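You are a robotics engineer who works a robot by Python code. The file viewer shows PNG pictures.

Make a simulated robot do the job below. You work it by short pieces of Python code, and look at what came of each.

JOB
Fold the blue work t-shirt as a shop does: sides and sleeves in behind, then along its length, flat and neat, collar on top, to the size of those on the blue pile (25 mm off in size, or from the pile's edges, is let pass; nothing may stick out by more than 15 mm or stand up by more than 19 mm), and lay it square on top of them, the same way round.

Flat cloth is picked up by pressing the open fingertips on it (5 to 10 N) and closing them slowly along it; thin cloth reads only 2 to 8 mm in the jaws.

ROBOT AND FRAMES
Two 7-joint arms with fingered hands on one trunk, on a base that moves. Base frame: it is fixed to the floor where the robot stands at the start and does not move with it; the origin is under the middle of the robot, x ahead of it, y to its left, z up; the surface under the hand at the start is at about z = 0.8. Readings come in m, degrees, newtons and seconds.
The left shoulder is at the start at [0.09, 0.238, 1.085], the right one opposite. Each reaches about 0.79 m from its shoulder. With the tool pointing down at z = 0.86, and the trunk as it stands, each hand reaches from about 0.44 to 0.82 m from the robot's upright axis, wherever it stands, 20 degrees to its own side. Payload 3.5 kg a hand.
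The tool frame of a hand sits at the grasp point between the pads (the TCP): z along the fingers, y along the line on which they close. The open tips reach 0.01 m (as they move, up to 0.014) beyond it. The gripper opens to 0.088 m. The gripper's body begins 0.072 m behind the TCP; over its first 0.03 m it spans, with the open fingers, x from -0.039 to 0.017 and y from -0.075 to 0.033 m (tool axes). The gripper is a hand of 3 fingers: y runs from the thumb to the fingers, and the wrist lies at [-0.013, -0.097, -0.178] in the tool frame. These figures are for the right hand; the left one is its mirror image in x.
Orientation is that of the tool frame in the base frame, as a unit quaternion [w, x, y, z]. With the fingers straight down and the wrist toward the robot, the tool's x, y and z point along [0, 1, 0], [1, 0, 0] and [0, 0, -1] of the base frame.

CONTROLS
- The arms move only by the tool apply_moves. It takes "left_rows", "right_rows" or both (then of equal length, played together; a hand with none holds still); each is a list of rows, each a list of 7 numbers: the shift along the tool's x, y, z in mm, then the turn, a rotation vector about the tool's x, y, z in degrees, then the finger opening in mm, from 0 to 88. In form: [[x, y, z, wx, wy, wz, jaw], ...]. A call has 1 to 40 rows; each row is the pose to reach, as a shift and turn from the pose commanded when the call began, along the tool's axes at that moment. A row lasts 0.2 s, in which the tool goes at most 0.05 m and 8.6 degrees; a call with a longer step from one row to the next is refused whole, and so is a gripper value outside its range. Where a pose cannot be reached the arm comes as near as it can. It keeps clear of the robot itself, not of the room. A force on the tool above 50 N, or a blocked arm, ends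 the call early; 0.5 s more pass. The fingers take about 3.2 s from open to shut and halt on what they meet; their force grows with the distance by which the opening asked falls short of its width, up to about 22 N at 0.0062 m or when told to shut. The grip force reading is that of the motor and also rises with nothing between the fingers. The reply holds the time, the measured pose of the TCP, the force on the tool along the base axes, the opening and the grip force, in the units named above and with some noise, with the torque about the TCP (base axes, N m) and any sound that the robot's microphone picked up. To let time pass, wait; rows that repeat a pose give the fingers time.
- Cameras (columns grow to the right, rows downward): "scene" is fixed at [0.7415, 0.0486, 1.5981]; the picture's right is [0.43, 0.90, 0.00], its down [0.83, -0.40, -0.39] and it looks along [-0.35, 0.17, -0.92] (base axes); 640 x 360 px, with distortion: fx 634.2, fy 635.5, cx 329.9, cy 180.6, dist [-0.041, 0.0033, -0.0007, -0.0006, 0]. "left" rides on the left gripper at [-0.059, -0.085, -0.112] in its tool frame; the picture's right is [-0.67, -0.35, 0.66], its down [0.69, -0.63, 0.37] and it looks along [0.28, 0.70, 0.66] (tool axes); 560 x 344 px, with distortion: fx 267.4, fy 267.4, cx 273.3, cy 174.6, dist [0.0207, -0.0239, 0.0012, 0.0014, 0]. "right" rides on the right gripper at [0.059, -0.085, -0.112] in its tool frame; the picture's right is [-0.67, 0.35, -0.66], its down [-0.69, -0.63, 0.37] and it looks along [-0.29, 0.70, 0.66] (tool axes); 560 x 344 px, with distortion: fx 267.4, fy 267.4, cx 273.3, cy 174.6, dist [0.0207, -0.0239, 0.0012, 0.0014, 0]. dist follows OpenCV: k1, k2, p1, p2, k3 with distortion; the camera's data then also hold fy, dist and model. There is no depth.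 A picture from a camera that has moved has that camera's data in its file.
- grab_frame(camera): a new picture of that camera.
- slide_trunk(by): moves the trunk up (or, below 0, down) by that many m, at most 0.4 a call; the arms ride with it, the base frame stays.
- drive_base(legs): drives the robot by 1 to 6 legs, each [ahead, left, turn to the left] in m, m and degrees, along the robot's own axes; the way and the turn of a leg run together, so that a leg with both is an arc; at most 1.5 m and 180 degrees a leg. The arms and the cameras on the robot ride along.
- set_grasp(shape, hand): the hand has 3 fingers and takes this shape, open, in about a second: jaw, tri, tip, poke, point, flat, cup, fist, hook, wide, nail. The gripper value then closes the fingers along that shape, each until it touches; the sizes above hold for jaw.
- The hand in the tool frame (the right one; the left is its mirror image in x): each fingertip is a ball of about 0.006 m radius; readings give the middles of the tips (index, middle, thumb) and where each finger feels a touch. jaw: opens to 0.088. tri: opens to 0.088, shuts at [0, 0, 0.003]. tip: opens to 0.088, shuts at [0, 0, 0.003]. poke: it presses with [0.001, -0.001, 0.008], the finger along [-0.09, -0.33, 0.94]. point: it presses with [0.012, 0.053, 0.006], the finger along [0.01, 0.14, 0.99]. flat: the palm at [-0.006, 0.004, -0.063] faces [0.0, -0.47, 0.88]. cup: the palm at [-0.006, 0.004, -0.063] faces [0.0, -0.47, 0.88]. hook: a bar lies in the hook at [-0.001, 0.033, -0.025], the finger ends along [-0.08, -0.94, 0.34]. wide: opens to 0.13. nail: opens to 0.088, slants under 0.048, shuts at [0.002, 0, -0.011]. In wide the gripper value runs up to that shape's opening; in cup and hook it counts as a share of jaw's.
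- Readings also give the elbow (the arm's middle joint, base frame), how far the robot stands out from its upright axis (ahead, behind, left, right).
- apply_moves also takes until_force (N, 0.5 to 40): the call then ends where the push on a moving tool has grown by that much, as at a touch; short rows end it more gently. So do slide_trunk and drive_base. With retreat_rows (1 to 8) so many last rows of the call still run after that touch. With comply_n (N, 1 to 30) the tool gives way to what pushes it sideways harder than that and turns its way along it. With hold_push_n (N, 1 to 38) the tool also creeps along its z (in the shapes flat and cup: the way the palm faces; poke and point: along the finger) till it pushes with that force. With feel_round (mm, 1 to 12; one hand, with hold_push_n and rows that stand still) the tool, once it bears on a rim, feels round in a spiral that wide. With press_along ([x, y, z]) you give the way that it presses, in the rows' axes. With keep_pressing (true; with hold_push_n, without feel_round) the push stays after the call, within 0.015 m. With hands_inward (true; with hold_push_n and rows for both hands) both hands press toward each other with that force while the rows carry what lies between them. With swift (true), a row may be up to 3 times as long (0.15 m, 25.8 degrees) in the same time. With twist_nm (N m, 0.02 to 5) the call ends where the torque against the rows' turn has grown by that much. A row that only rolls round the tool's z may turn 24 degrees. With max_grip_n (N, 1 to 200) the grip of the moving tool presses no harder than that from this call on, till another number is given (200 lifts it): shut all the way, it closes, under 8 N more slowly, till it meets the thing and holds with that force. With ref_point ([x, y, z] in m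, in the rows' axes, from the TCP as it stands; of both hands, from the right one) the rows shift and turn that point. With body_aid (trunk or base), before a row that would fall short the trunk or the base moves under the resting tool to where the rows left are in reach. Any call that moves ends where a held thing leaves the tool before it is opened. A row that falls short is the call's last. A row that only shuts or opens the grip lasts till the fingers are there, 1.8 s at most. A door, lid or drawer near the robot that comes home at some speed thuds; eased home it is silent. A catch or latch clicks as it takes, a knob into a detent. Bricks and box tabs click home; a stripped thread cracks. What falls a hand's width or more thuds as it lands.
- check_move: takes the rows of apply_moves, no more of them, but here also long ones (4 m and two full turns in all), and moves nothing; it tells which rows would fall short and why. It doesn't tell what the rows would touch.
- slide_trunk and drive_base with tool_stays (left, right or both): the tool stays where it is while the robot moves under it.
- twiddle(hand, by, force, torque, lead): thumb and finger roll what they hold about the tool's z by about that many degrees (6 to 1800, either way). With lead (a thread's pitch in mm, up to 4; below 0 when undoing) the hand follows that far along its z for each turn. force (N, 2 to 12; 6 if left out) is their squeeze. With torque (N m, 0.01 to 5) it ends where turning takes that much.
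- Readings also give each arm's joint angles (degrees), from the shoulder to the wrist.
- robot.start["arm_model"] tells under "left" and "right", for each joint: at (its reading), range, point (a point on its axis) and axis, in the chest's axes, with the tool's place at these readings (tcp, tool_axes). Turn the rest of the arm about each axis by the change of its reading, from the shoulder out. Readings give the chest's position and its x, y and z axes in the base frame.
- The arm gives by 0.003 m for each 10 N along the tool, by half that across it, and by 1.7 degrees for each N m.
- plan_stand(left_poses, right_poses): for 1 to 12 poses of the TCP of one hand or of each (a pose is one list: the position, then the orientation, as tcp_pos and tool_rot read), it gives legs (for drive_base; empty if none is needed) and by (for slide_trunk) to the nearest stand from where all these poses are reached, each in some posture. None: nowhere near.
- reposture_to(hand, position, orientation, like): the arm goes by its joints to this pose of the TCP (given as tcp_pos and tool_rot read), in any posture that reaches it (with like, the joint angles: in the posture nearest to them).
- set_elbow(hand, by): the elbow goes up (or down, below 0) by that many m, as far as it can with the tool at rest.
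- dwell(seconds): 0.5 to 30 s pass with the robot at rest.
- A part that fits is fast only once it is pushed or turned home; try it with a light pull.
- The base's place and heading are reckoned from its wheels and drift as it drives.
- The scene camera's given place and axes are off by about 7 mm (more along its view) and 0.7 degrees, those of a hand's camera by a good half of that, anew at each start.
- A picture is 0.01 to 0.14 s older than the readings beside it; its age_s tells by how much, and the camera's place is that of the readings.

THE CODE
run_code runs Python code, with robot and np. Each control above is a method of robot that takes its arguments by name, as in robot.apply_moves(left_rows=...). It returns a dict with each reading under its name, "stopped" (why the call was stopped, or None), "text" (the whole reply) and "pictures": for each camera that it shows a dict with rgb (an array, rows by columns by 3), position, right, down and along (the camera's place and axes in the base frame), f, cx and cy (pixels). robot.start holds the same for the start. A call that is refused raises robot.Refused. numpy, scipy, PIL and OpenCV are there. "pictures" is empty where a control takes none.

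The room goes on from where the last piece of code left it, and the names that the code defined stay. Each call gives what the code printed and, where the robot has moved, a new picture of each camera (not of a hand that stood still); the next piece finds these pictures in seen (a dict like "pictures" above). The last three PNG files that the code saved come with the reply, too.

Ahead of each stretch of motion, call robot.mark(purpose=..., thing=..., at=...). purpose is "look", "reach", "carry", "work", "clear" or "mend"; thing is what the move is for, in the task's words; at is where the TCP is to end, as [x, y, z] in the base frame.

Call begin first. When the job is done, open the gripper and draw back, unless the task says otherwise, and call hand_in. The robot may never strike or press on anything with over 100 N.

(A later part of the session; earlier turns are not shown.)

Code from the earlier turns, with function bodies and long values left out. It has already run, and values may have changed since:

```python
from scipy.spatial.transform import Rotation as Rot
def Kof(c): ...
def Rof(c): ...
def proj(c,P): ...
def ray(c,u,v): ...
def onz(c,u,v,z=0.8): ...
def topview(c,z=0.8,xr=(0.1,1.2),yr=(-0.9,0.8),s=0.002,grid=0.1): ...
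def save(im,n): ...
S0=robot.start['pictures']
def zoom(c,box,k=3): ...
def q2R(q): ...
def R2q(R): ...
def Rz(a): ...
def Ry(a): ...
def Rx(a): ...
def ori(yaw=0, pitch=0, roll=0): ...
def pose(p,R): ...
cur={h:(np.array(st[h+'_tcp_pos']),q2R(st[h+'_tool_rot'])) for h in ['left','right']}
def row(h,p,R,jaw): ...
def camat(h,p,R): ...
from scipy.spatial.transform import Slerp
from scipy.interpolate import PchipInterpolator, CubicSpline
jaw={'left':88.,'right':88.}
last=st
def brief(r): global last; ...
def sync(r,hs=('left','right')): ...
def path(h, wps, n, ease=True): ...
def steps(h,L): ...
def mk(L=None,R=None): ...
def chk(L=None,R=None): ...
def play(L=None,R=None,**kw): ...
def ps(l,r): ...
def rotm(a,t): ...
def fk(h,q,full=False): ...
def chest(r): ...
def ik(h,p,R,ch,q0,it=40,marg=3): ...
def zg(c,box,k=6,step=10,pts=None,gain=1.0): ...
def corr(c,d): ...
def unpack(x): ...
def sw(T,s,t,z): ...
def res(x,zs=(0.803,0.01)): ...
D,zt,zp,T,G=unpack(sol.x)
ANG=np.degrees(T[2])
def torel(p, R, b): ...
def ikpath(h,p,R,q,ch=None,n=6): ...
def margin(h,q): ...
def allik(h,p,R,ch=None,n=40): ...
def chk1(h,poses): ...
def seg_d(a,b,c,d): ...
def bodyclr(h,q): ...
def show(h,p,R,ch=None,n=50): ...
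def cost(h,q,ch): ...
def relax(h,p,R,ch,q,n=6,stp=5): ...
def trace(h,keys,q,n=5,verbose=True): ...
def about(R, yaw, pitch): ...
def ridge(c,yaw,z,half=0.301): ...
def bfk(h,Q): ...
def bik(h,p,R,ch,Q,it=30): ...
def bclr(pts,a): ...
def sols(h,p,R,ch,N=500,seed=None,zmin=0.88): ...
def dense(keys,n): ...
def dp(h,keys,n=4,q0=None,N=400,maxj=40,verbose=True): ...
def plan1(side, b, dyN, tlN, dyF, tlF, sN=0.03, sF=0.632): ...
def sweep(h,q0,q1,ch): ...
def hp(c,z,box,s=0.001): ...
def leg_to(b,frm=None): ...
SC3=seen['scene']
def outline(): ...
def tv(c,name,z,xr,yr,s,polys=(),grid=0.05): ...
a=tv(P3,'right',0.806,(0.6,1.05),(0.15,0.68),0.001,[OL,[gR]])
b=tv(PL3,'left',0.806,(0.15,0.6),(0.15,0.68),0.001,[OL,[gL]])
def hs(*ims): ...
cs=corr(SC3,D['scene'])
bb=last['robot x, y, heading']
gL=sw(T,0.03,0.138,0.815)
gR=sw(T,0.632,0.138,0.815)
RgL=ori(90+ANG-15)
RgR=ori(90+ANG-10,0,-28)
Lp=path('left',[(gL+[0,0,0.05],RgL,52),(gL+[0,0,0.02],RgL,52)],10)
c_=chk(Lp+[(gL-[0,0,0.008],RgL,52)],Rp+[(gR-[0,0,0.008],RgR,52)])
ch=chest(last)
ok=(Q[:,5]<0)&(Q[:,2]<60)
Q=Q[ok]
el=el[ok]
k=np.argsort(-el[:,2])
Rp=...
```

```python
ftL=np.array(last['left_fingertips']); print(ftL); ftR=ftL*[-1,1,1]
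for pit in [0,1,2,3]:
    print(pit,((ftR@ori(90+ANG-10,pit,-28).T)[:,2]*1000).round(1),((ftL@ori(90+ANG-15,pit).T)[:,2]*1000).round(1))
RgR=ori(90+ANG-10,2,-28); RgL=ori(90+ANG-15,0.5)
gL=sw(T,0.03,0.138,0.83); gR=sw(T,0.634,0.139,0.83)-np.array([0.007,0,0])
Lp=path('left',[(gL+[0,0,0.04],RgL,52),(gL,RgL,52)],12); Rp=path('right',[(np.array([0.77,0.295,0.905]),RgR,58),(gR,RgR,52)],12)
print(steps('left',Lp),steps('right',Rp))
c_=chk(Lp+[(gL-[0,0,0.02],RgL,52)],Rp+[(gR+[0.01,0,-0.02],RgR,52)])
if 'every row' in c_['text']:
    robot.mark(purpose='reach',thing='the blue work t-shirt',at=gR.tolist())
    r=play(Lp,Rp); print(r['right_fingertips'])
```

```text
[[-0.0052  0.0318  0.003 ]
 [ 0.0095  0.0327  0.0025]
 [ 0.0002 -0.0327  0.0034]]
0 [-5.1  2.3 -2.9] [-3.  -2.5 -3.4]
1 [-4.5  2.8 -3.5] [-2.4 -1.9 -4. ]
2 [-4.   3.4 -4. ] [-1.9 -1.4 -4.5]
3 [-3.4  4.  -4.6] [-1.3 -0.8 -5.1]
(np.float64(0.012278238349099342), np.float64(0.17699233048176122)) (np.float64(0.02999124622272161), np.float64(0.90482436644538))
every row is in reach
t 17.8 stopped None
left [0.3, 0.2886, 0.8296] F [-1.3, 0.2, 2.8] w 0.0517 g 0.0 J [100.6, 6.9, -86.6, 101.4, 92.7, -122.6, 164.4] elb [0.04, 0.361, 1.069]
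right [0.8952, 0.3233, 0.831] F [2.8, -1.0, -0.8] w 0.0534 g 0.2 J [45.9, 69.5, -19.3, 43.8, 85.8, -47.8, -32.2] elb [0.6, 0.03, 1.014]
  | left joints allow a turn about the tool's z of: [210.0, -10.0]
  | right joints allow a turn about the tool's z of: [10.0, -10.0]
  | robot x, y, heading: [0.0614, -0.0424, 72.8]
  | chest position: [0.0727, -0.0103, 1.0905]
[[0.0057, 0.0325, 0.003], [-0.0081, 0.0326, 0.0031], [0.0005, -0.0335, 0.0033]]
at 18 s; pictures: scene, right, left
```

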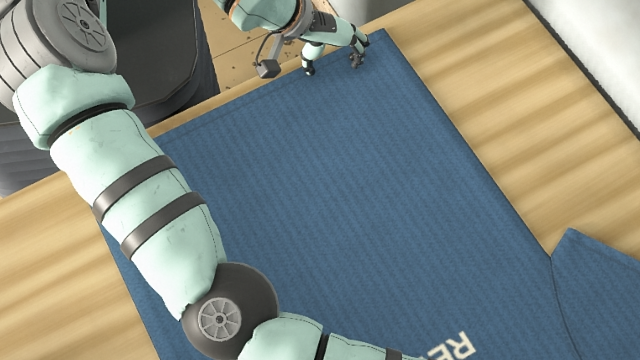

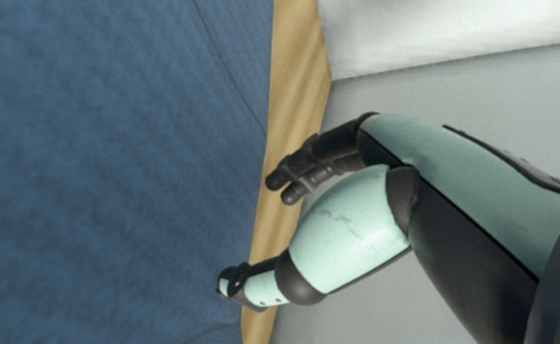

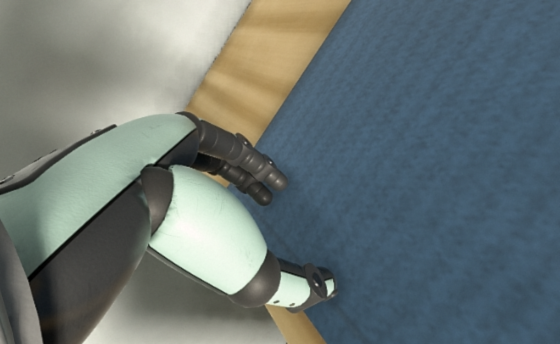

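```python
def W(prel,b=None):
    b=b if b is not None else last['robot x, y, heading']
    return Rz(b[2])@np.array([prel[0],prel[1],prel[2] if len(prel)>2 else 0])+[b[0],b[1],0]
def ridge_state():
    a,b=cur['left'][0],cur['right'][0]; d=a-b
    return np.array([*((a+b)/2),np.degrees(np.arctan2(-d[0],d[1])),np.linalg.norm(d[:2])/2])
def rpath(keys,n,Rrel,jw=(0,0),ease=0.5):
    # keys: rows of (x,y,z,phi,half,pitch), the first being the present state
    Kk=np.array(keys,float); d=np.linalg.norm(np.diff(Kk[:,:3],axis=0),axis=1)+np.abs(np.diff(Kk[:,3]))*0.004+np.abs(np.diff(Kk[:,5]))*0.002+1e-4
    s=np.r_[0,np.cumsum(d)]/d.sum(); t=np.arange(1,n+1)/n; t=(1-ease)*t+ease*(3*t*t-2*t**3)
    X=PchipInterpolator(s,Kk)(np.clip(t,0,1)); L=[];R=[]
    for x,y,z,ph,hf,pt in X:
        dd=Rz(ph)@np.array([0,1.,0]); M=Rz(ph)@Ry(-pt); c=np.array([x,y,z])
        L.append((c+hf*dd,M@Rrel[0],jw[0])); R.append((c-hf*dd,M@Rrel[1],jw[1]))
    return L,R
s0=ridge_state(); print(s0)
Rrel=(Rz(s0[3]).T@cur['left'][1],Rz(s0[3]).T@cur['right'][1])
for cx,cy,ph,pt in [(0.52,-0.22,10,70),(0.55,-0.25,12,60),(0.55,-0.22,10,75),(0.55,-0.30,15,70)]:
    c=W((cx,cy)); keys=[[*s0,0],[s0[0],s0[1],0.93,s0[3],s0[4],3],[s0[0]-0.03,s0[1]+0.03,1.12,s0[3]-2,s0[4],35],[c[0],c[1],1.37,72.8+ph,s0[4],pt]]
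    L,R=rpath(keys,24,Rrel); print(L[-1][0].round(2),R[-1][0].round(2),steps('left',L),steps('right',R)); chk(L,R)
```

```text
[ 0.59801494  0.30586366  0.83       93.37229426  0.2985064 ]
[0.13 0.43 1.37] [0.72 0.35 1.37] (np.float64(0.029109948821801703), np.float64(5.682009631492813)) (np.float64(0.02797978697845819), np.float64(5.682009631492813))
left hand would fall short: row 15, 16, 17, 18, 19, 20, 21, 22, 23, 24 (row 15: the arm would meet the robot's body; short by 0.016 m and 2.0 degrees; another posture of the arm reaches the last pose; with body_aid the robot looks for a place from which the rows are in reach)
[0.17 0.44 1.37] [0.76 0.38 1.37] (np.float64(0.028999617935302726), np.float64(5.476732151377814)) (np.float64(0.027830861549799288), np.float64(5.476732151377813))
left hand would fall short: row 16, 17, 18, 19, 20, 21, 22, 23, 24 (row 16: the arm would meet the robot's body; short by 0.029 m and 3.0 degrees; another posture of the arm reaches the last pose; with body_aid the robot looks for a place from which the rows are in reach)
[0.14 0.46 1.37] [0.73 0.38 1.37] (np.float64(0.029403030581407957), np.float64(5.756365183721677)) (np.float64(0.02798916710310443), np.float64(5.756365183721674))
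left hand would fall short: row 15, 16, 17, 18, 19, 20, 21, 22, 23, 24 (row 15: the arm would meet the robot's body; short by 0.009 m and 1.0 degrees; another posture of the arm reaches the last pose; with body_aid the robot looks for a place from which the rows are in reach)
[0.21 0.41 1.37] [0.81 0.38 1.37] (np.float64(0.028075013389240677), np.float64(5.335223192313956)) (np.float64(0.027429805881332675), np.float64(5.3352231923139595))
left hand would fall short: row 17, 18, 19, 20, 21, 22, 23, 24 (row 17: the arm would meet the robot's body; short by 0.026 m and 4.0 degrees; another posture of the arm reaches the last pose; with body_aid the robot looks for a place from which the rows are in reach)
at 18 s; pictures: scene
```

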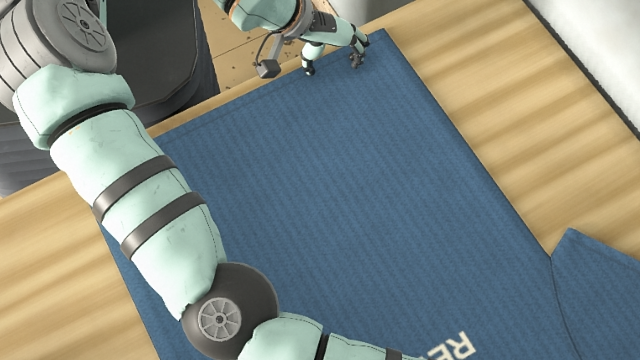

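```python
def ok(L=None,R=None):
    r=robot.check_move(**mk(L,R)); t=r['text']
    return 'OK' if 'every row' in t else ' / '.join(l[:5]+l[l.find('(row'):][:75] for l in t.split('\n') if 'short' in l)
for cx,cy,ph,pt,pm in [(0.55,-0.12,4,70,35),(0.52,-0.10,4,50,20),(0.55,-0.22,6,30,10),(0.58,-0.2,4,60,35),(0.56,-0.17,0,70,50),(0.56,-0.17,0,45,20),(0.52,-0.05,0,70,30),(0.6,-0.25,8,45,20)]:
    c=W((cx,cy)); m=(c[:2]*0.6+s0[:2]*0.4)
    keys=[[*s0,0],[s0[0],s0[1],0.90,s0[3],s0[4],2],[m[0],m[1],1.12,0.4*s0[3]+0.6*(72.8+ph),s0[4],pm],[c[0],c[1],1.37,72.8+ph,s0[4],pt]]
    L,R=rpath(keys,24,Rrel); print((cx,cy,ph,pt,pm),L[-1][0].round(2),R[-1][0].round(2),ok(L,R))
```

```text
(0.55, -0.12, 4, 70, 35) [0.05 0.52 1.37] [0.63 0.38 1.37] OK
(0.52, -0.1, 4, 50, 20) [0.02 0.49 1.37] [0.6  0.36 1.37] OK
(0.55, -0.22, 6, 30, 10) [0.14 0.48 1.37] [0.73 0.36 1.37] OK
(0.58, -0.2, 4, 60, 35) [0.13 0.52 1.37] [0.71 0.38 1.37] OK
(0.56, -0.17, 0, 70, 50) [0.1  0.53 1.37] [0.67 0.35 1.37] OK
(0.56, -0.17, 0, 45, 20) [0.1  0.53 1.37] [0.67 0.35 1.37] OK
(0.52, -0.05, 0, 70, 30) [-0.02  0.53  1.37] [0.55 0.35 1.37] OK
(0.6, -0.25, 8, 45, 20) [0.18 0.5  1.37] [0.77 0.41 1.37] OK
at 18 s; pictures: scene
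```

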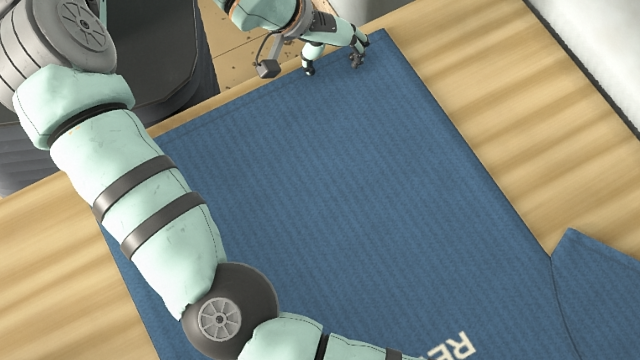

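```python
def hold(h,jws): return [(cur[h][0],cur[h][1],float(j)) for j in jws]
robot.mark(purpose='work',thing='the blue work t-shirt',at=[0.9,0.325,0.815])
r=play(hold('left',[52]*8),hold('right',[52]*8),hold_push_n=7)
print(r['text'])
```

```text
t 19.9 stopped None
left [0.2999, 0.2883, 0.8245] F [-2.1, -2.4, 2.9] w 0.0517 g 0.1 J [100.0, 6.5, -87.0, 100.8, 91.8, -122.1, 164.1] elb [0.041, 0.36, 1.065]
right [0.9065, 0.3233, 0.8126] F [0.9, -2.2, 3.6] w 0.053 g 0.0 J [50.7, 65.1, -18.1, 32.2, 87.8, -46.1, -43.7] elb [0.592, 0.056, 1.009]
  | left joints allow a turn about the tool's z of: [210.0, -10.0]
  | right joints allow a turn about the tool's z of: [10.0, 0.0]
  | robot x, y, heading: [0.0614, -0.0424, 72.8]
  | chest position: [0.0715, -0.0105, 1.0906]
time_s: 19.9
left_tcp_pos: [0.2999, 0.2883, 0.8245]
left_tool_rot: [0.001, 0.103, 0.995, 0.006]
left_force: [-2.1, -2.4, 2.9]
left_mean force: [-1.68, -1.31, 3.48]
left_wrist_torque: [0.02, -0.48, 0.03]
left_width: 0.0517
left_grip_force: 0.1
left_shape: jaw
left_fingertips: [[-0.0052, 0.0318, 0.003], [0.0095, 0.0327, 0.0025], [0.0002, -0.0327, 0.0034]]
left_joint angles: [100.0, 6.5, -87.0, 100.8, 91.8, -122.1, 164.1]
left_elbow: [0.041, 0.36, 1.065]
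right_tcp_pos: [0.9065, 0.3233, 0.8126]
right_tool_rot: [0.243, 0.063, 0.968, 0.003]
right_force: [0.9, -2.2, 3.6]
right_mean force: [2.76, -1.33, 0.62]
right_wrist_torque: [0.18, 0.33, 0.03]
right_width: 0.053
right_grip_force: 0.0
right_shape: jaw
right_fingertips: [[0.0057, 0.0325, 0.003], [-0.0081, 0.0326, 0.0031], [0.0005, -0.0335, 0.0033]]
right_joint angles: [50.7, 65.1, -18.1, 32.2, 87.8, -46.1, -43.7]
right_elbow: [0.592, 0.056, 1.009]
left joints allow a turn about the tool's z of: [210.0, -10.0]
right joints allow a turn about the tool's z of: [10.0, 0.0]
trunk travel left (down, up): [-0.17, 0.284]
robot x, y, heading: [0.0614, -0.0424, 72.8]
stands out: [0.66, 0.25, 0.31, 0.72]
chest position: [0.0715, -0.0105, 1.0906]
chest axes: [[0.2902, 0.9329, -0.2133], [-0.9548, 0.2973, 0.0014], [0.0647, 0.2033, 0.977]]
at 20 s; pictures: scene, right, left
```

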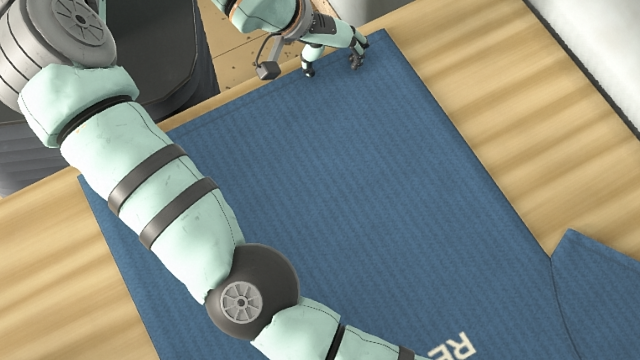

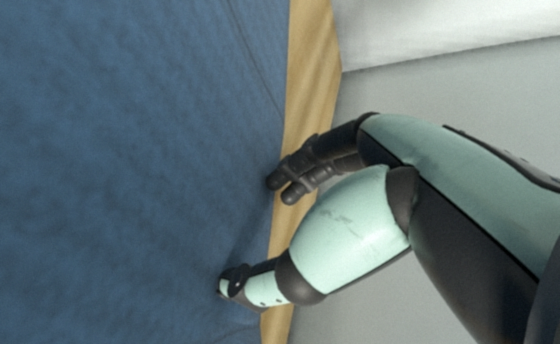

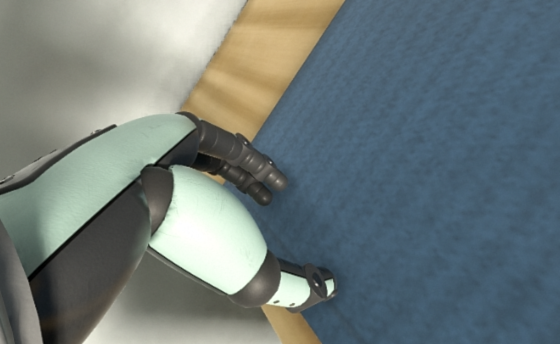

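```python
pl,Rl=cur['left']
Lp=[(pl-[0,0,0.005],Rl,52)]+[(pl-[0,0,0.009],Rl,52)]*7
r=play(Lp,hold('right',[52]*8),hold_push_n=8.5)
print([ (k,v) for k,v in r.items() if 'mean' in k or 'touch' in k or 'tips' in k])
```

```text
t 22.2 stopped None
left [0.2995, 0.2884, 0.8118] F [1.1, 1.1, 6.1] w 0.0517 g 0.1 J [98.4, 5.9, -88.1, 99.6, 89.4, -120.9, 163.1] elb [0.041, 0.358, 1.055]
right [0.9077, 0.3233, 0.8125] F [0.1, -1.6, 9.6] w 0.0544 g 0.1 J [52.0, 64.2, -17.5, 29.5, 88.5, -45.8, -46.6] elb [0.59, 0.062, 1.009]
  | left joints allow a turn about the tool's z of: [210.0, -10.0]
  | right joints allow a turn about the tool's z of: [0.0, 0.0]
  | robot x, y, heading: [0.0614, -0.0424, 72.8]
  | chest position: [0.0698, -0.0117, 1.0907]
[('left_mean force', [-0.31, 0.08, 3.57]), ('left_fingertips', [[-0.0052, 0.0318, 0.003], [0.0095, 0.0327, 0.0025], [0.0002, -0.0337, 0.0035]]), ('right_mean force', [-0.39, -1.55, 8.51]), ('right_fingertips', [[0.0056, 0.0322, 0.0042], [-0.0081, 0.0326, 0.0031], [0.0005, -0.0335, 0.0033]])]
at 22 s; pictures: scene, left
```

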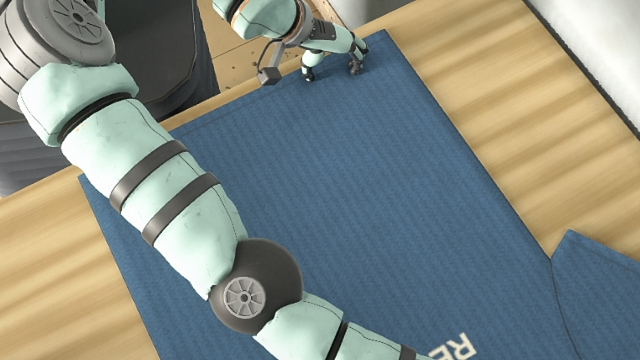

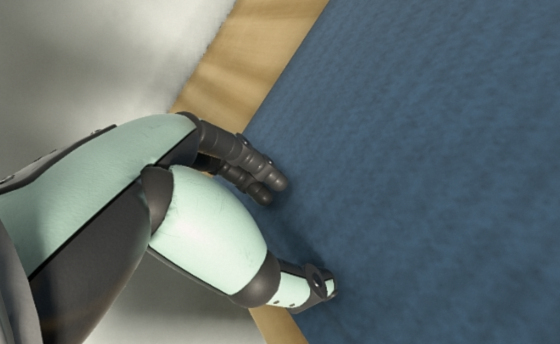

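```python
js=[52,52]+list(np.linspace(48,0,14))+[0,0]
r=play(hold('left',js),hold('right',js),hold_push_n=8.5)
print([ (k,v) for k,v in r.items() if 'mean' in k or 'touch' in k or 'tips' in k])
save(hs(zoom(r['pictures']['right'],(150,120,400,344),2),zoom(r['pictures']['left'],(150,120,400,344),2)),'a.png') if 'right' in r['pictures'] and 'left' in r['pictures'] else None
```

```text
t 31.1 stopped None
left [0.2999, 0.2883, 0.8108] F [0.6, 0.2, 9.8] w 0.0061 g 22.5 J [98.3, 5.8, -88.2, 99.4, 89.1, -120.6, 163.1] elb [0.041, 0.358, 1.055]
right [0.9077, 0.3239, 0.8116] F [-0.6, -1.7, 9.5] w 0.0088 g 21.9 J [52.5, 63.8, -17.3, 28.6, 88.6, -45.8, -47.4] elb [0.589, 0.065, 1.009]
  | left joints allow a turn about the tool's z of: [210.0, -10.0]
  | right joints allow a turn about the tool's z of: [0.0, 0.0]
  | robot x, y, heading: [0.0614, -0.0424, 72.8]
  | chest position: [0.0696, -0.0117, 1.0907]
[('left_mean force', [0.18, 0.43, 8.18]), ('left_fingertips', [[-0.01, 0.0069, 0.0021], [0.0103, 0.0089, 0.004], [-0.0016, -0.0029, -0.0002]]), ('right_mean force', [1.71, -0.35, 10.36]), ('right_fingertips', [[0.0036, 0.0107, 0.0021], [-0.0088, 0.0094, 0.0029], [0.0001, -0.0038, -0.0002]])]
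at 32 s; pictures: scene, right, left
```

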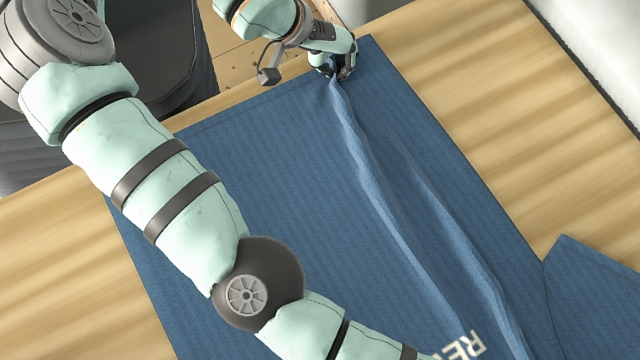

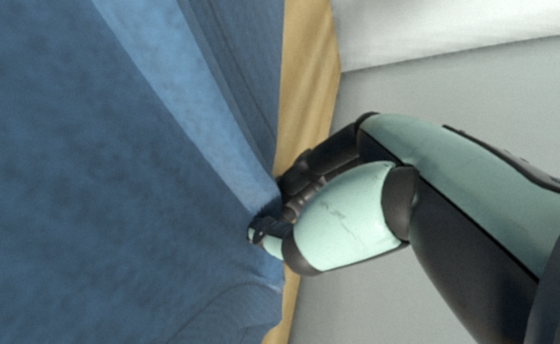

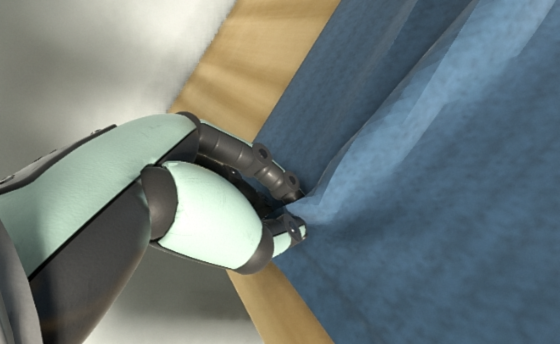

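```python
s0=ridge_state(); print(s0)
Rrel=(Rz(s0[3]).T@cur['left'][1],Rz(s0[3]).T@cur['right'][1])
HF=s0[4]
c=W((0.57,-0.23)); m=c[:2]*0.6+s0[:2]*0.4
keysUp=[[*s0,0],[s0[0],s0[1],0.90,s0[3],HF,2],[m[0],m[1],1.12,0.4*s0[3]+0.6*78.8,HF,20],[c[0],c[1],1.37,78.8,HF,45]]
LU,RU=rpath(keysUp,28,Rrel); print(ok(LU,RU),LU[-1][0].round(2),RU[-1][0].round(2),LU[10][0].round(3))
robot.mark(purpose='work',thing='the blue work t-shirt',at=RU[-1][0].tolist())
r=play(LU[:11],RU[:11])
```

```text
[ 0.6038      0.3061      0.8112     93.35209279  0.30442084]
OK [0.15 0.49 1.37] [0.75 0.37 1.37] [0.254 0.349 1.028]
t 34.9 stopped None
left [0.2544, 0.35, 1.0245] F [2.0, -2.5, -1.0] w 0.0031 g 22.3 J [121.9, 27.8, -76.2, 113.7, 111.5, -128.4, 155.6] elb [-0.029, 0.377, 1.216]
right [0.8634, 0.3395, 1.0226] F [2.4, -2.2, -1.0] w 0.0071 g 21.5 J [48.7, 84.8, -14.1, 64.6, 86.9, -61.6, -4.1] elb [0.615, -0.007, 1.087]
  | left joints allow a turn about the tool's z of: [160.0, -40.0]
  | right joints allow a turn about the tool's z of: [130.0, -40.0]
  | robot x, y, heading: [0.0614, -0.0424, 72.8]
  | chest position: [0.0727, -0.0098, 1.0896]
at 35 s; pictures: scene, right, left
```

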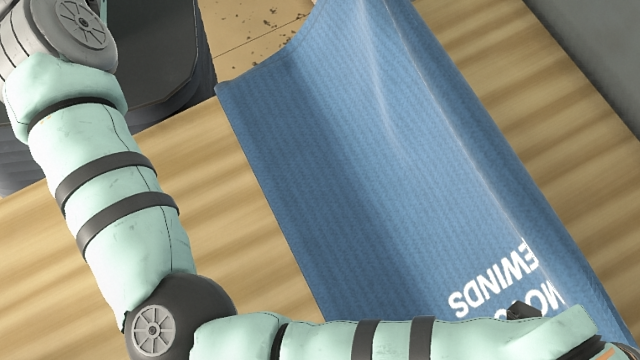

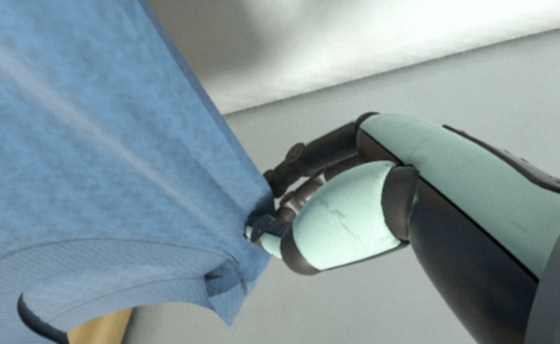

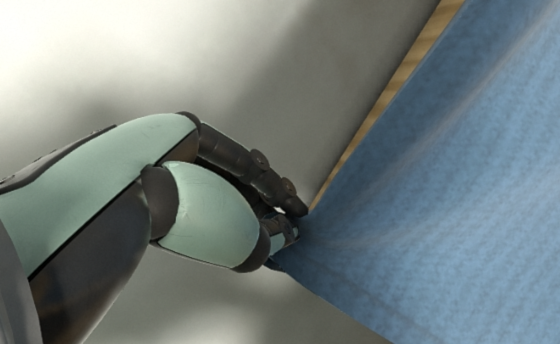

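```python
print(last['left_fingertips'],last['right_fingertips'])
save(zoom(seen['right'],(0,130,330,344),4),'a.png')
save(zg(seen['left'],(200,130,440,344),4,50,gain=1.6),'b.png')
save(zoom(seen['scene'],(190,0,480,200),4),'c.png')
```

```text
[[-0.0067, 0.0052, 0.0017], [0.0088, 0.009, 0.0029], [0.0014, -0.0015, 0.0003]] [[0.0089, 0.0102, 0.0029], [-0.0088, 0.0094, 0.0029], [0.003, -0.0035, 0.0011]]
at 35 s; pictures: a.png, b.png, c.png
```

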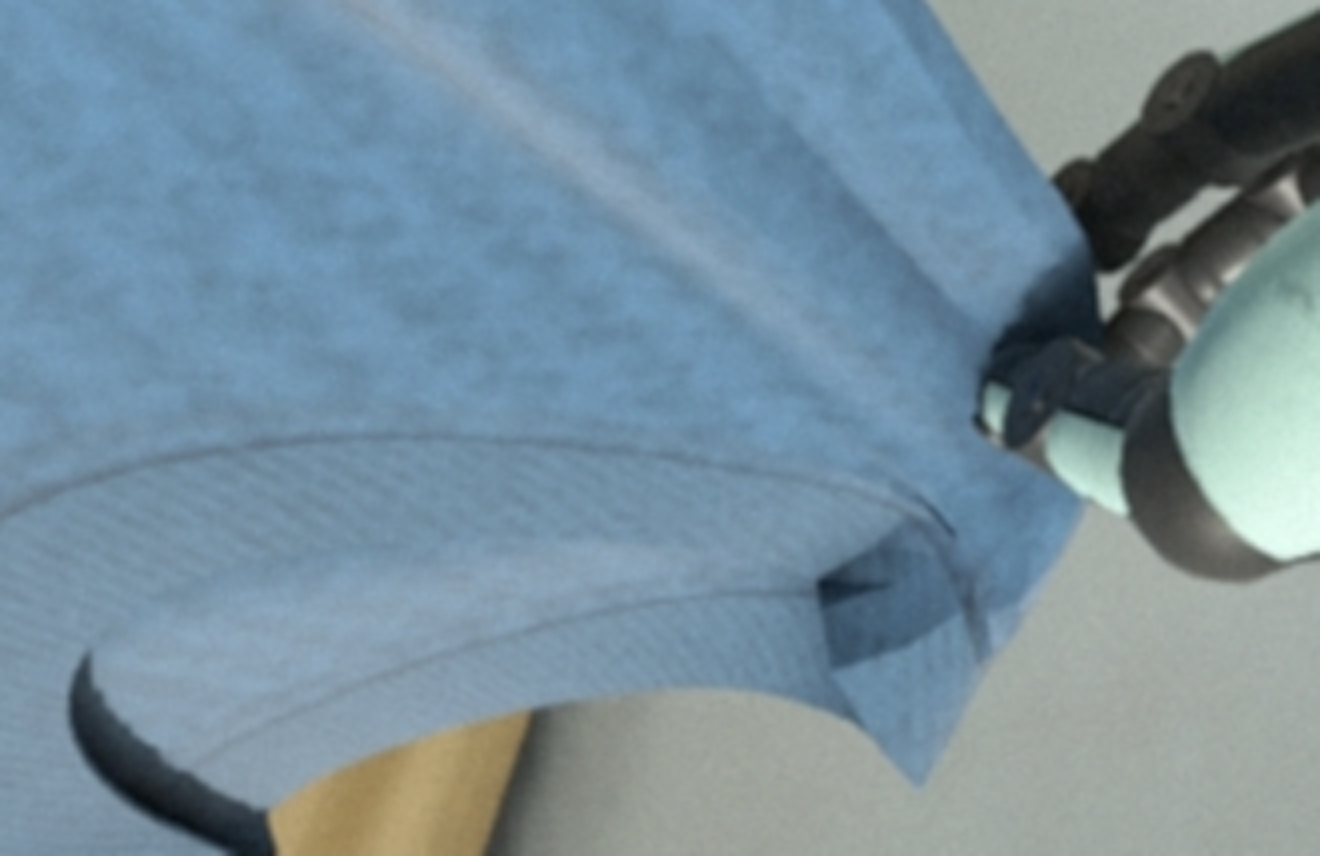

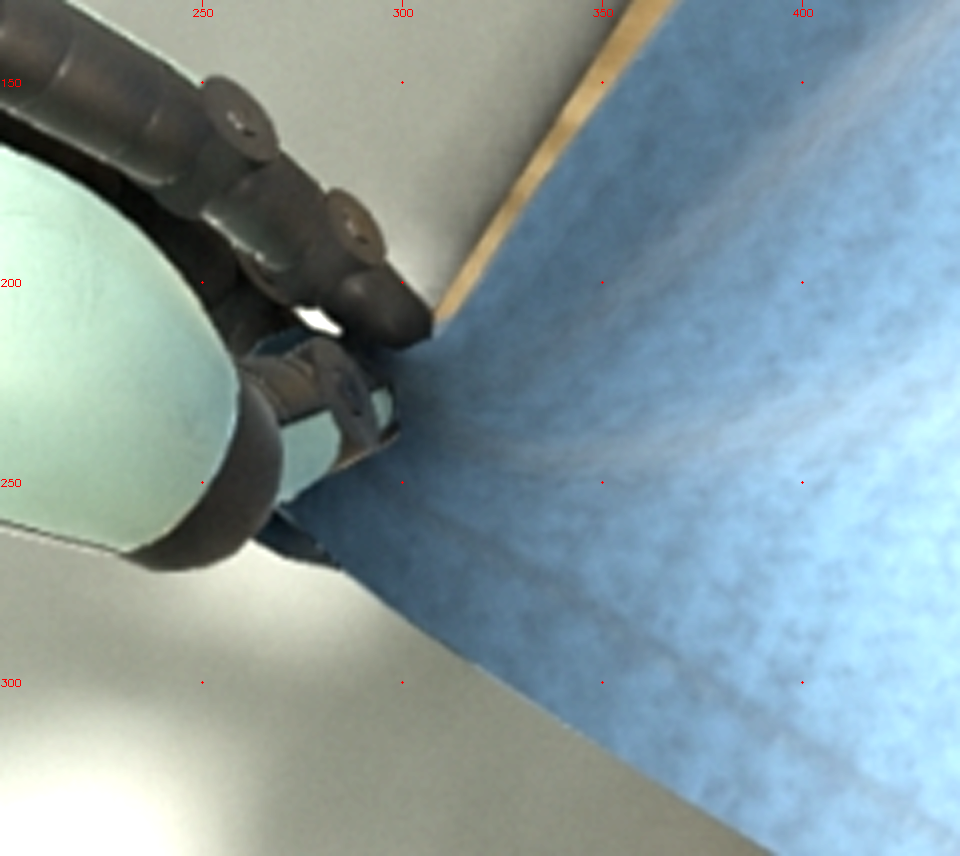

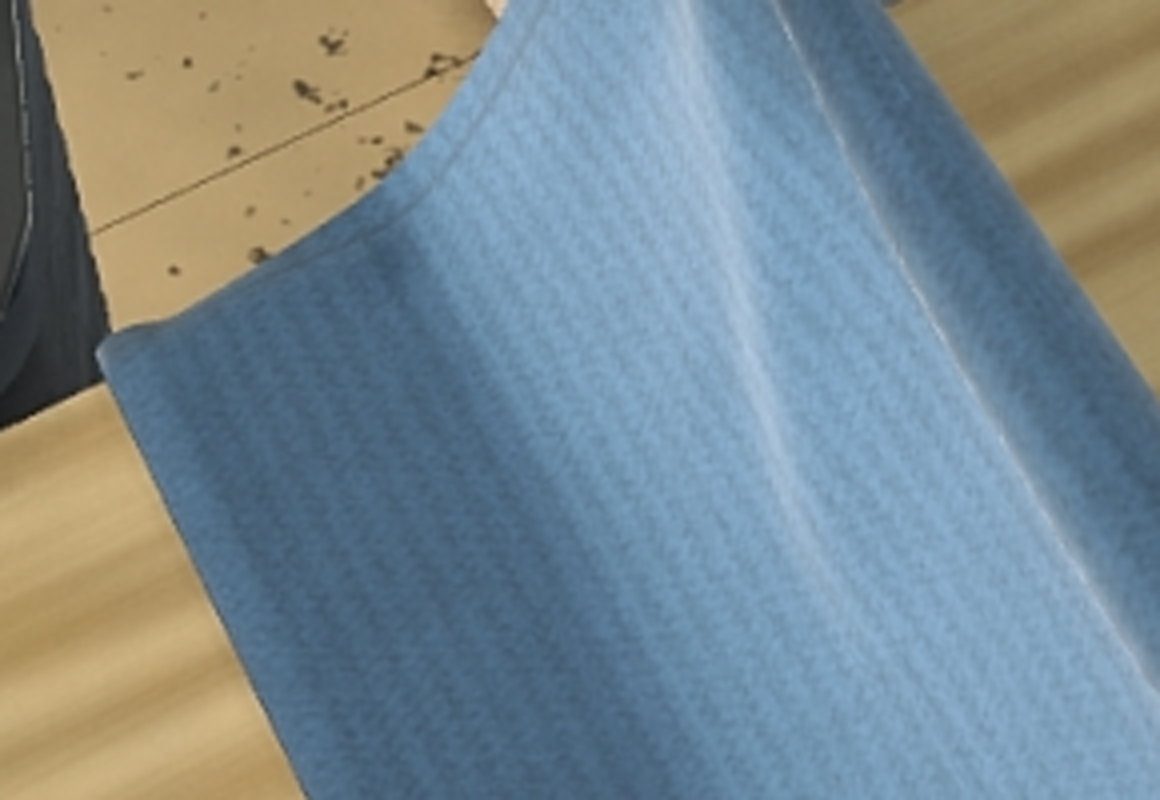

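```python
keysUp2=[[*ridge_state(),13],[c[0]*0.8+s0[0]*0.2,c[1]*0.8+s0[1]*0.2,1.19,82,HF-0.001,27],[c[0],c[1],1.37,78.8,HF-0.001,45]]
def pitch_of(h,i):
    M=Rz(ridge_state()[3]).T@cur[h][1]@Rrel[i].T; return -np.degrees(np.arctan2(M[0,2],M[0,0]))
keysUp2[0][5]=pitch_of('left',0); print(keysUp2[0])
L,R=rpath(keysUp2,16,Rrel); o=ok(L,R); print(o,steps('left',L))
if o=='OK': r=play(L,R)
```

```text
[np.float64(0.5582338052483861), np.float64(0.3439394333450558), np.float64(1.028419504704948), np.float64(89.05005411847505), np.float64(0.3044208435702127), np.float64(10.945775234839385)]
OK (np.float64(0.029391508812980863), np.float64(2.779460195357093))
t 40.2 stopped None
left [0.1537, 0.4957, 1.366] F [-0.6, -1.0, 1.8] w 0.0024 g 22.2 J [122.7, 48.9, -42.3, 97.4, 83.2, -118.8, 86.4] elb [-0.143, 0.379, 1.255]
right [0.7491, 0.3787, 1.3629] F [1.3, -2.2, -2.4] w 0.0068 g 22.3 J [93.5, 80.0, -17.6, 72.6, 65.1, -82.2, 32.5] elb [0.59, 0.062, 1.179]
  | left joints allow a turn about the tool's z of: [120.0, -80.0]
  | right joints allow a turn about the tool's z of: [100.0, -60.0]
  | robot x, y, heading: [0.0614, -0.0424, 72.8]
  | chest position: [0.0717, -0.0096, 1.0901]
at 41 s; pictures: scene, right, left
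```

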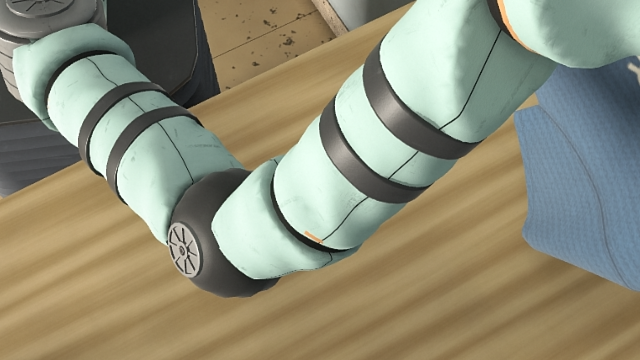

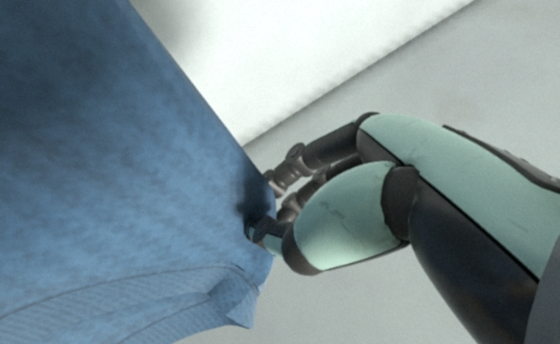

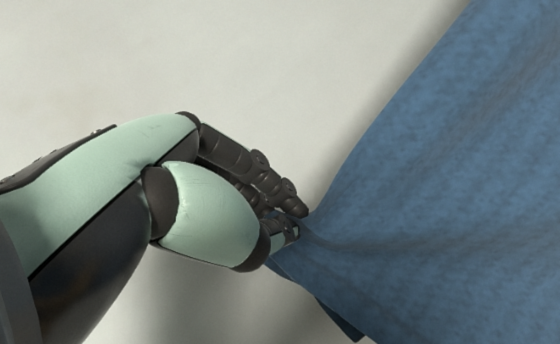

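```python
cs=corr(seen['scene'],D['scene'])
a,b=cur['left'][0],cur['right'][0]; n=np.cross(b-a,[0,0,1]); n/=np.linalg.norm(n)
def onplane(c,u,v,p0,n):
    d=ray(c,u,v); return c['position']+d*((p0-c['position'])@n)/(d@n)
for uv in [(524,240),(515,114),(536,105)]:
    print(onplane(cs,*uv,a,n).round(3),onz(cs,*uv,0.805).round(3))
save(zoom(seen['scene'],(460,40,640,320),3),'a.png')
save(zg(seen['left'],(220,170,440,344),4,50,gain=1.6),'b.png')
```

```text
[0.639 0.4   0.81 ] [0.639 0.402 0.805]
[0.518 0.423 0.935] [0.474 0.495 0.805]
[0.539 0.419 0.991] [0.475 0.53  0.805]
at 41 s; pictures: a.png, b.png
```

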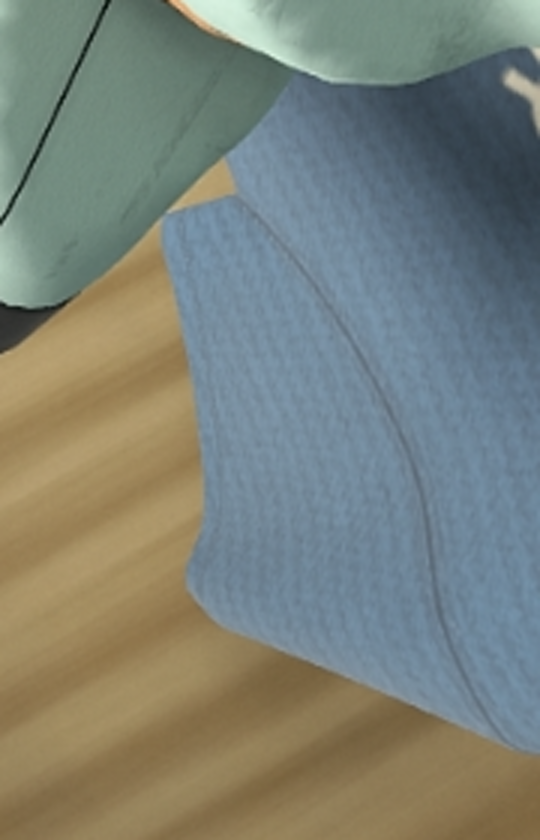

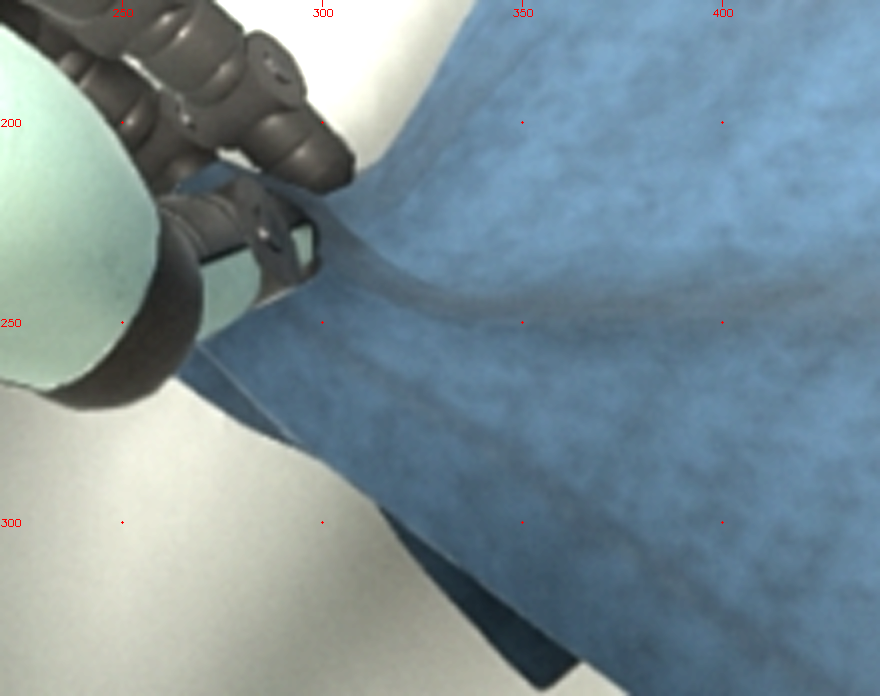

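```python
TA=3.25
def tw(x,y,z=0.): return Rz(TA)@np.array([x,y,z],float)   # table frame -> base frame
def wt(p): return Rz(TA).T@np.array(p,float)
PLATE=np.array([[0.199,0.08],[0.184,0.12],[0.145,0.15],[0.1,0.157],[-0.15,0.157]]); PLATE=np.vstack([PLATE,PLATE*[1,-1]])
def legs_clear(legs,frm=None):
    x,y,hd=frm or last['robot x, y, heading']; m=1
    for a,l,th in legs:
        for i in range(40):
            d=Rz(hd+th/80)@np.array([a,l,0])/40; x+=d[0]; y+=d[1]; hd+=th/40
            P=np.array([wt(Rz(hd)@np.array([*p,0])+[x,y,0]) for p in PLATE])
            m=min(m,np.min(np.where(P[:,1]>-0.36,0.265,0.43)-P[:,0]))
    return round(m,3),(round(x,3),round(y,3),round(hd,1))
def legs_via(pts):
    f=last['robot x, y, heading']; out=[]
    for b in pts: out.append(leg_to(b,f)); f=b
    return out
for pts in [[(0.036,-0.023,3.25)],[(0.02,-0.023,3.25)],[(0.015,-0.035,35),(0.038,-0.023,3.25)],[(0.02,-0.035,25),(0.04,-0.023,3.25)]]:
    print(pts,legs_clear(legs_via(pts)))
print(legs_clear([[0,0,0]]))
```

```text
[(0.036, -0.023, 3.25)] (np.float64(0.001), (np.float64(0.036), np.float64(-0.023), 3.2))
[(0.02, -0.023, 3.25)] (np.float64(0.008), (np.float64(0.02), np.float64(-0.023), 3.2))
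[(0.015, -0.035, 35), (0.038, -0.023, 3.25)] (np.float64(0.015), (np.float64(0.038), np.float64(-0.023), 3.3))
[(0.02, -0.035, 25), (0.04, -0.023, 3.25)] (np.float64(0.012), (np.float64(0.04), np.float64(-0.023), 3.3))
(np.float64(0.015), (np.float64(0.061), np.float64(-0.042), 72.8))
at 41 s; pictures: none, as the robot has not moved
```

```python
def emu(Lst,b):
    bb=last['robot x, y, heading']; M=Rz(bb[2]-b[2])
    return [(M@(np.array(p)-[b[0],b[1],0])+[bb[0],bb[1],0],M@R,j) for p,R,j in Lst]
B2=(0.038,-0.023,3.25); B2b=(-0.12,-0.032,3.25)
RrelN=(ori(-5,0,0),ori(-4,2,-24))
def RP(x,y,z,pt,Rr=None,hf=None,ph=0):
    Rr=Rr or RrelN; hf=hf or HF-0.001; M=Rz(TA+ph)@Ry(-pt); d=Rz(TA+ph)@np.array([0,1.,0]); c=tw(x,y,z)
    return (c+hf*d,M@Rr[0],0),(c-hf*d,M@Rr[1],0)
for x1,pt in [(0.84,70),(0.85,75),(0.86,80)]:
    A=[RP(x1,0.074,1.335,pt),RP(0.72,0.074,1.21,55),RP(0.60,0.074,1.085,35)]; Bq=[RP(0.44,0.074,1.085,35),RP(0.38,0.074,0.92,15),RP(0.31,0.074,0.815,10),RP(0.30,0.074,0.815,25)]
    print(x1,pt,ok(emu([a[0] for a in A],B2)+emu([a[0] for a in Bq],B2b),emu([a[1] for a in A],B2)+emu([a[1] for a in Bq],B2b)))
```

```text
0.84 70 OK
0.85 75 OK
0.86 80 left (row 1: the arm is stretched; short by 0.006 m and 0.0 degrees; another pos
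at 41 s; pictures: scene
```

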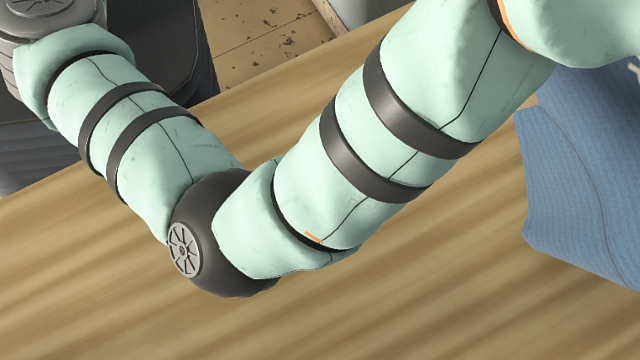

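```python
def drive(pts,**kw):
    global cur
    b0=last['robot x, y, heading']; old={h:cur[h] for h in cur}
    r=robot.drive_base(legs=legs_via(pts),**kw); brief(r); sync(r); return r
robot.mark(purpose='work',thing='the blue work t-shirt',at=[0.66,-0.5,1.37])
r=drive([(0.015,-0.035,35),B2])
```

```text
t 44.5 stopped None
left [0.5754, 0.071, 1.3662] F [0.8, 0.4, 1.0] w 0.0024 g 21.4 J [122.6, 49.1, -42.2, 97.6, 83.3, -118.9, 86.4] elb [0.365, 0.309, 1.255]
right [0.6683, -0.5294, 1.3636] F [-0.7, -2.7, -2.5] w 0.0065 g 21.5 J [93.8, 79.9, -17.7, 72.5, 65.1, -82.4, 32.5] elb [0.317, -0.488, 1.179]
  | robot x, y, heading: [0.0359, -0.0231, 2.5]
  | chest position: [0.0728, -0.0248, 1.0902]
at 45 s; pictures: scene, right, left
```

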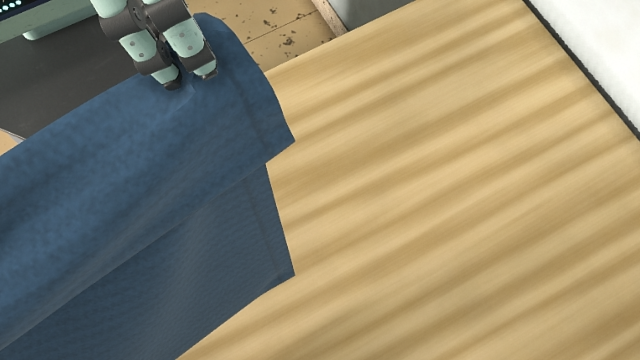

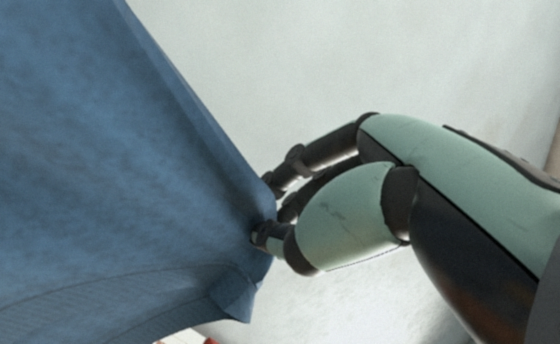

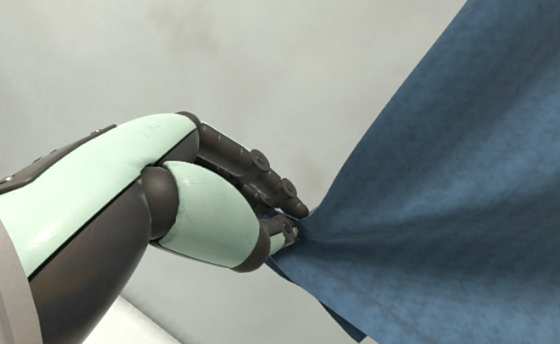

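```python
def blend(keysL,keysR,n,ease=0.5):
    # two hands moved as one rigid bar through paired key poses
    KL=[(cur['left'][0],cur['left'][1],jaw['left'])]+list(keysL); KR=[(cur['right'][0],cur['right'][1],jaw['right'])]+list(keysR)
    A=np.array([k[0] for k in KL]); B=np.array([k[0] for k in KR]); d=A-B
    X=np.c_[(A+B)/2,np.unwrap(np.arctan2(d[:,1],d[:,0])),np.arctan2(d[:,2],np.linalg.norm(d[:,:2],axis=1)),np.linalg.norm(d,axis=1)/2]
    RA=Rot.from_matrix([k[1] for k in KL]); RB=Rot.from_matrix([k[1] for k in KR])
    ds=np.maximum(np.linalg.norm(np.diff(A,axis=0),axis=1),np.linalg.norm(np.diff(B,axis=0),axis=1))+0.2*np.maximum((RA[:-1].inv()*RA[1:]).magnitude(),(RB[:-1].inv()*RB[1:]).magnitude())+1e-4
    s=np.r_[0,np.cumsum(ds)]/ds.sum(); s[-1]=1; t=np.arange(1,n+1)/n; t=np.clip((1-ease)*t+ease*(3*t*t-2*t**3),0,1)
    Y=PchipInterpolator(s,X)(t); ra=Slerp(s,RA)(t).as_matrix(); rb=Slerp(s,RB)(t).as_matrix()
    ja=np.interp(t,s,[k[2] for k in KL]); jb=np.interp(t,s,[k[2] for k in KR])
    u=np.c_[np.cos(Y[:,3])*np.cos(Y[:,4]),np.sin(Y[:,3])*np.cos(Y[:,4]),np.sin(Y[:,4])]*Y[:,5:6]
    return list(zip(Y[:,:3]+u,ra,ja)),list(zip(Y[:,:3]-u,rb,jb))
def both(keys,n,ease=0.5): return blend([k[0] for k in keys],[k[1] for k in keys],n,ease)
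HF=0.3047
L,R=both([RP(0.74,-0.04,1.375,60,ph=2),RP(0.845,0.074,1.36,75)],18,0.8)
A=[RP(0.72,0.074,1.235,55),RP(0.60,0.074,1.11,35)]
o=ok(L+[a[0] for a in A],R+[a[1] for a in A]); print(o,steps('left',L),steps('right',R))
if o=='OK':
    robot.mark(purpose='work',thing='the blue work t-shirt',at=R[-1][0].tolist())
    r=play(L,R)
```

```text
OK (np.float64(0.03364257519289173), np.float64(2.7719686077531946)) (np.float64(0.03089832325183905), np.float64(2.7719686077531707))
t 52.6 stopped None
left [0.825, 0.4286, 1.3608] F [-2.9, 0.5, 1.7] w 0.0024 g 21.8 J [109.9, 48.8, -15.7, 16.0, 109.6, -22.0, -65.2] elb [0.379, 0.334, 1.204]
right [0.8566, -0.1828, 1.359] F [-2.3, -2.4, -2.9] w 0.0061 g 21.9 J [111.6, 29.4, -42.4, 38.0, -11.2, -56.1, 84.5] elb [0.435, -0.244, 1.181]
  | left joints allow a turn about the tool's z of: [0.0, 0.0]
  | right joints allow a turn about the tool's z of: [10.0, -50.0]
  | robot x, y, heading: [0.0359, -0.023, 2.5]
  | chest position: [0.0747, -0.023, 1.0892]
at 53 s; pictures: scene, right, left
```

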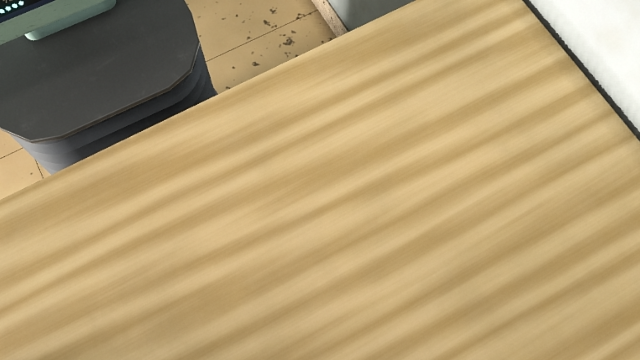

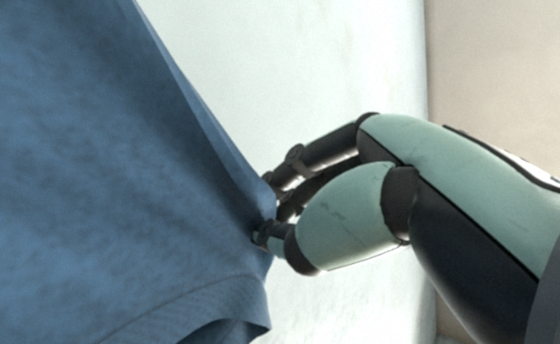

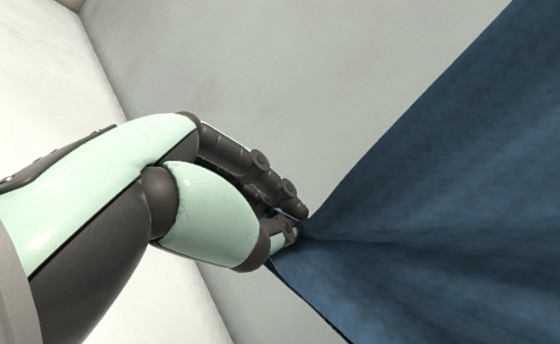

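```python
L,R=both([RP(0.838,0.074,1.33,72),RP(0.72,0.074,1.215,55),RP(0.60,0.074,1.095,35,hf=HF-0.003)],18,0.4)
o=ok(L,R); print(o,steps('left',L))
if o=='OK':
    robot.mark(purpose='work',thing='the blue work t-shirt',at=R[-1][0].tolist())
    r=play(L,R)
```

```text
OK (np.float64(0.025948819798628932), np.float64(2.7706108209399183))
t 58.5 stopped None
left [0.5777, 0.4078, 1.0949] F [-3.0, -0.2, 0.2] w 0.0 g 22.3 J [47.4, 117.2, -33.1, 116.3, 59.7, -26.2, 69.2] elb [0.116, 0.49, 1.215]
right [0.6118, -0.1942, 1.0948] F [-0.5, -2.3, -2.0] w 0.0058 g 22.1 J [63.9, 21.5, -14.6, 124.1, 35.6, -142.3, 70.8] elb [0.396, -0.293, 0.935]
  | left joints allow a turn about the tool's z of: [0.0, -80.0]
  | right joints allow a turn about the tool's z of: [90.0, -180.0]
  | robot x, y, heading: [0.0359, -0.023, 2.5]
  | chest position: [0.0722, -0.0226, 1.0907]
at 59 s; pictures: scene, right, left
```

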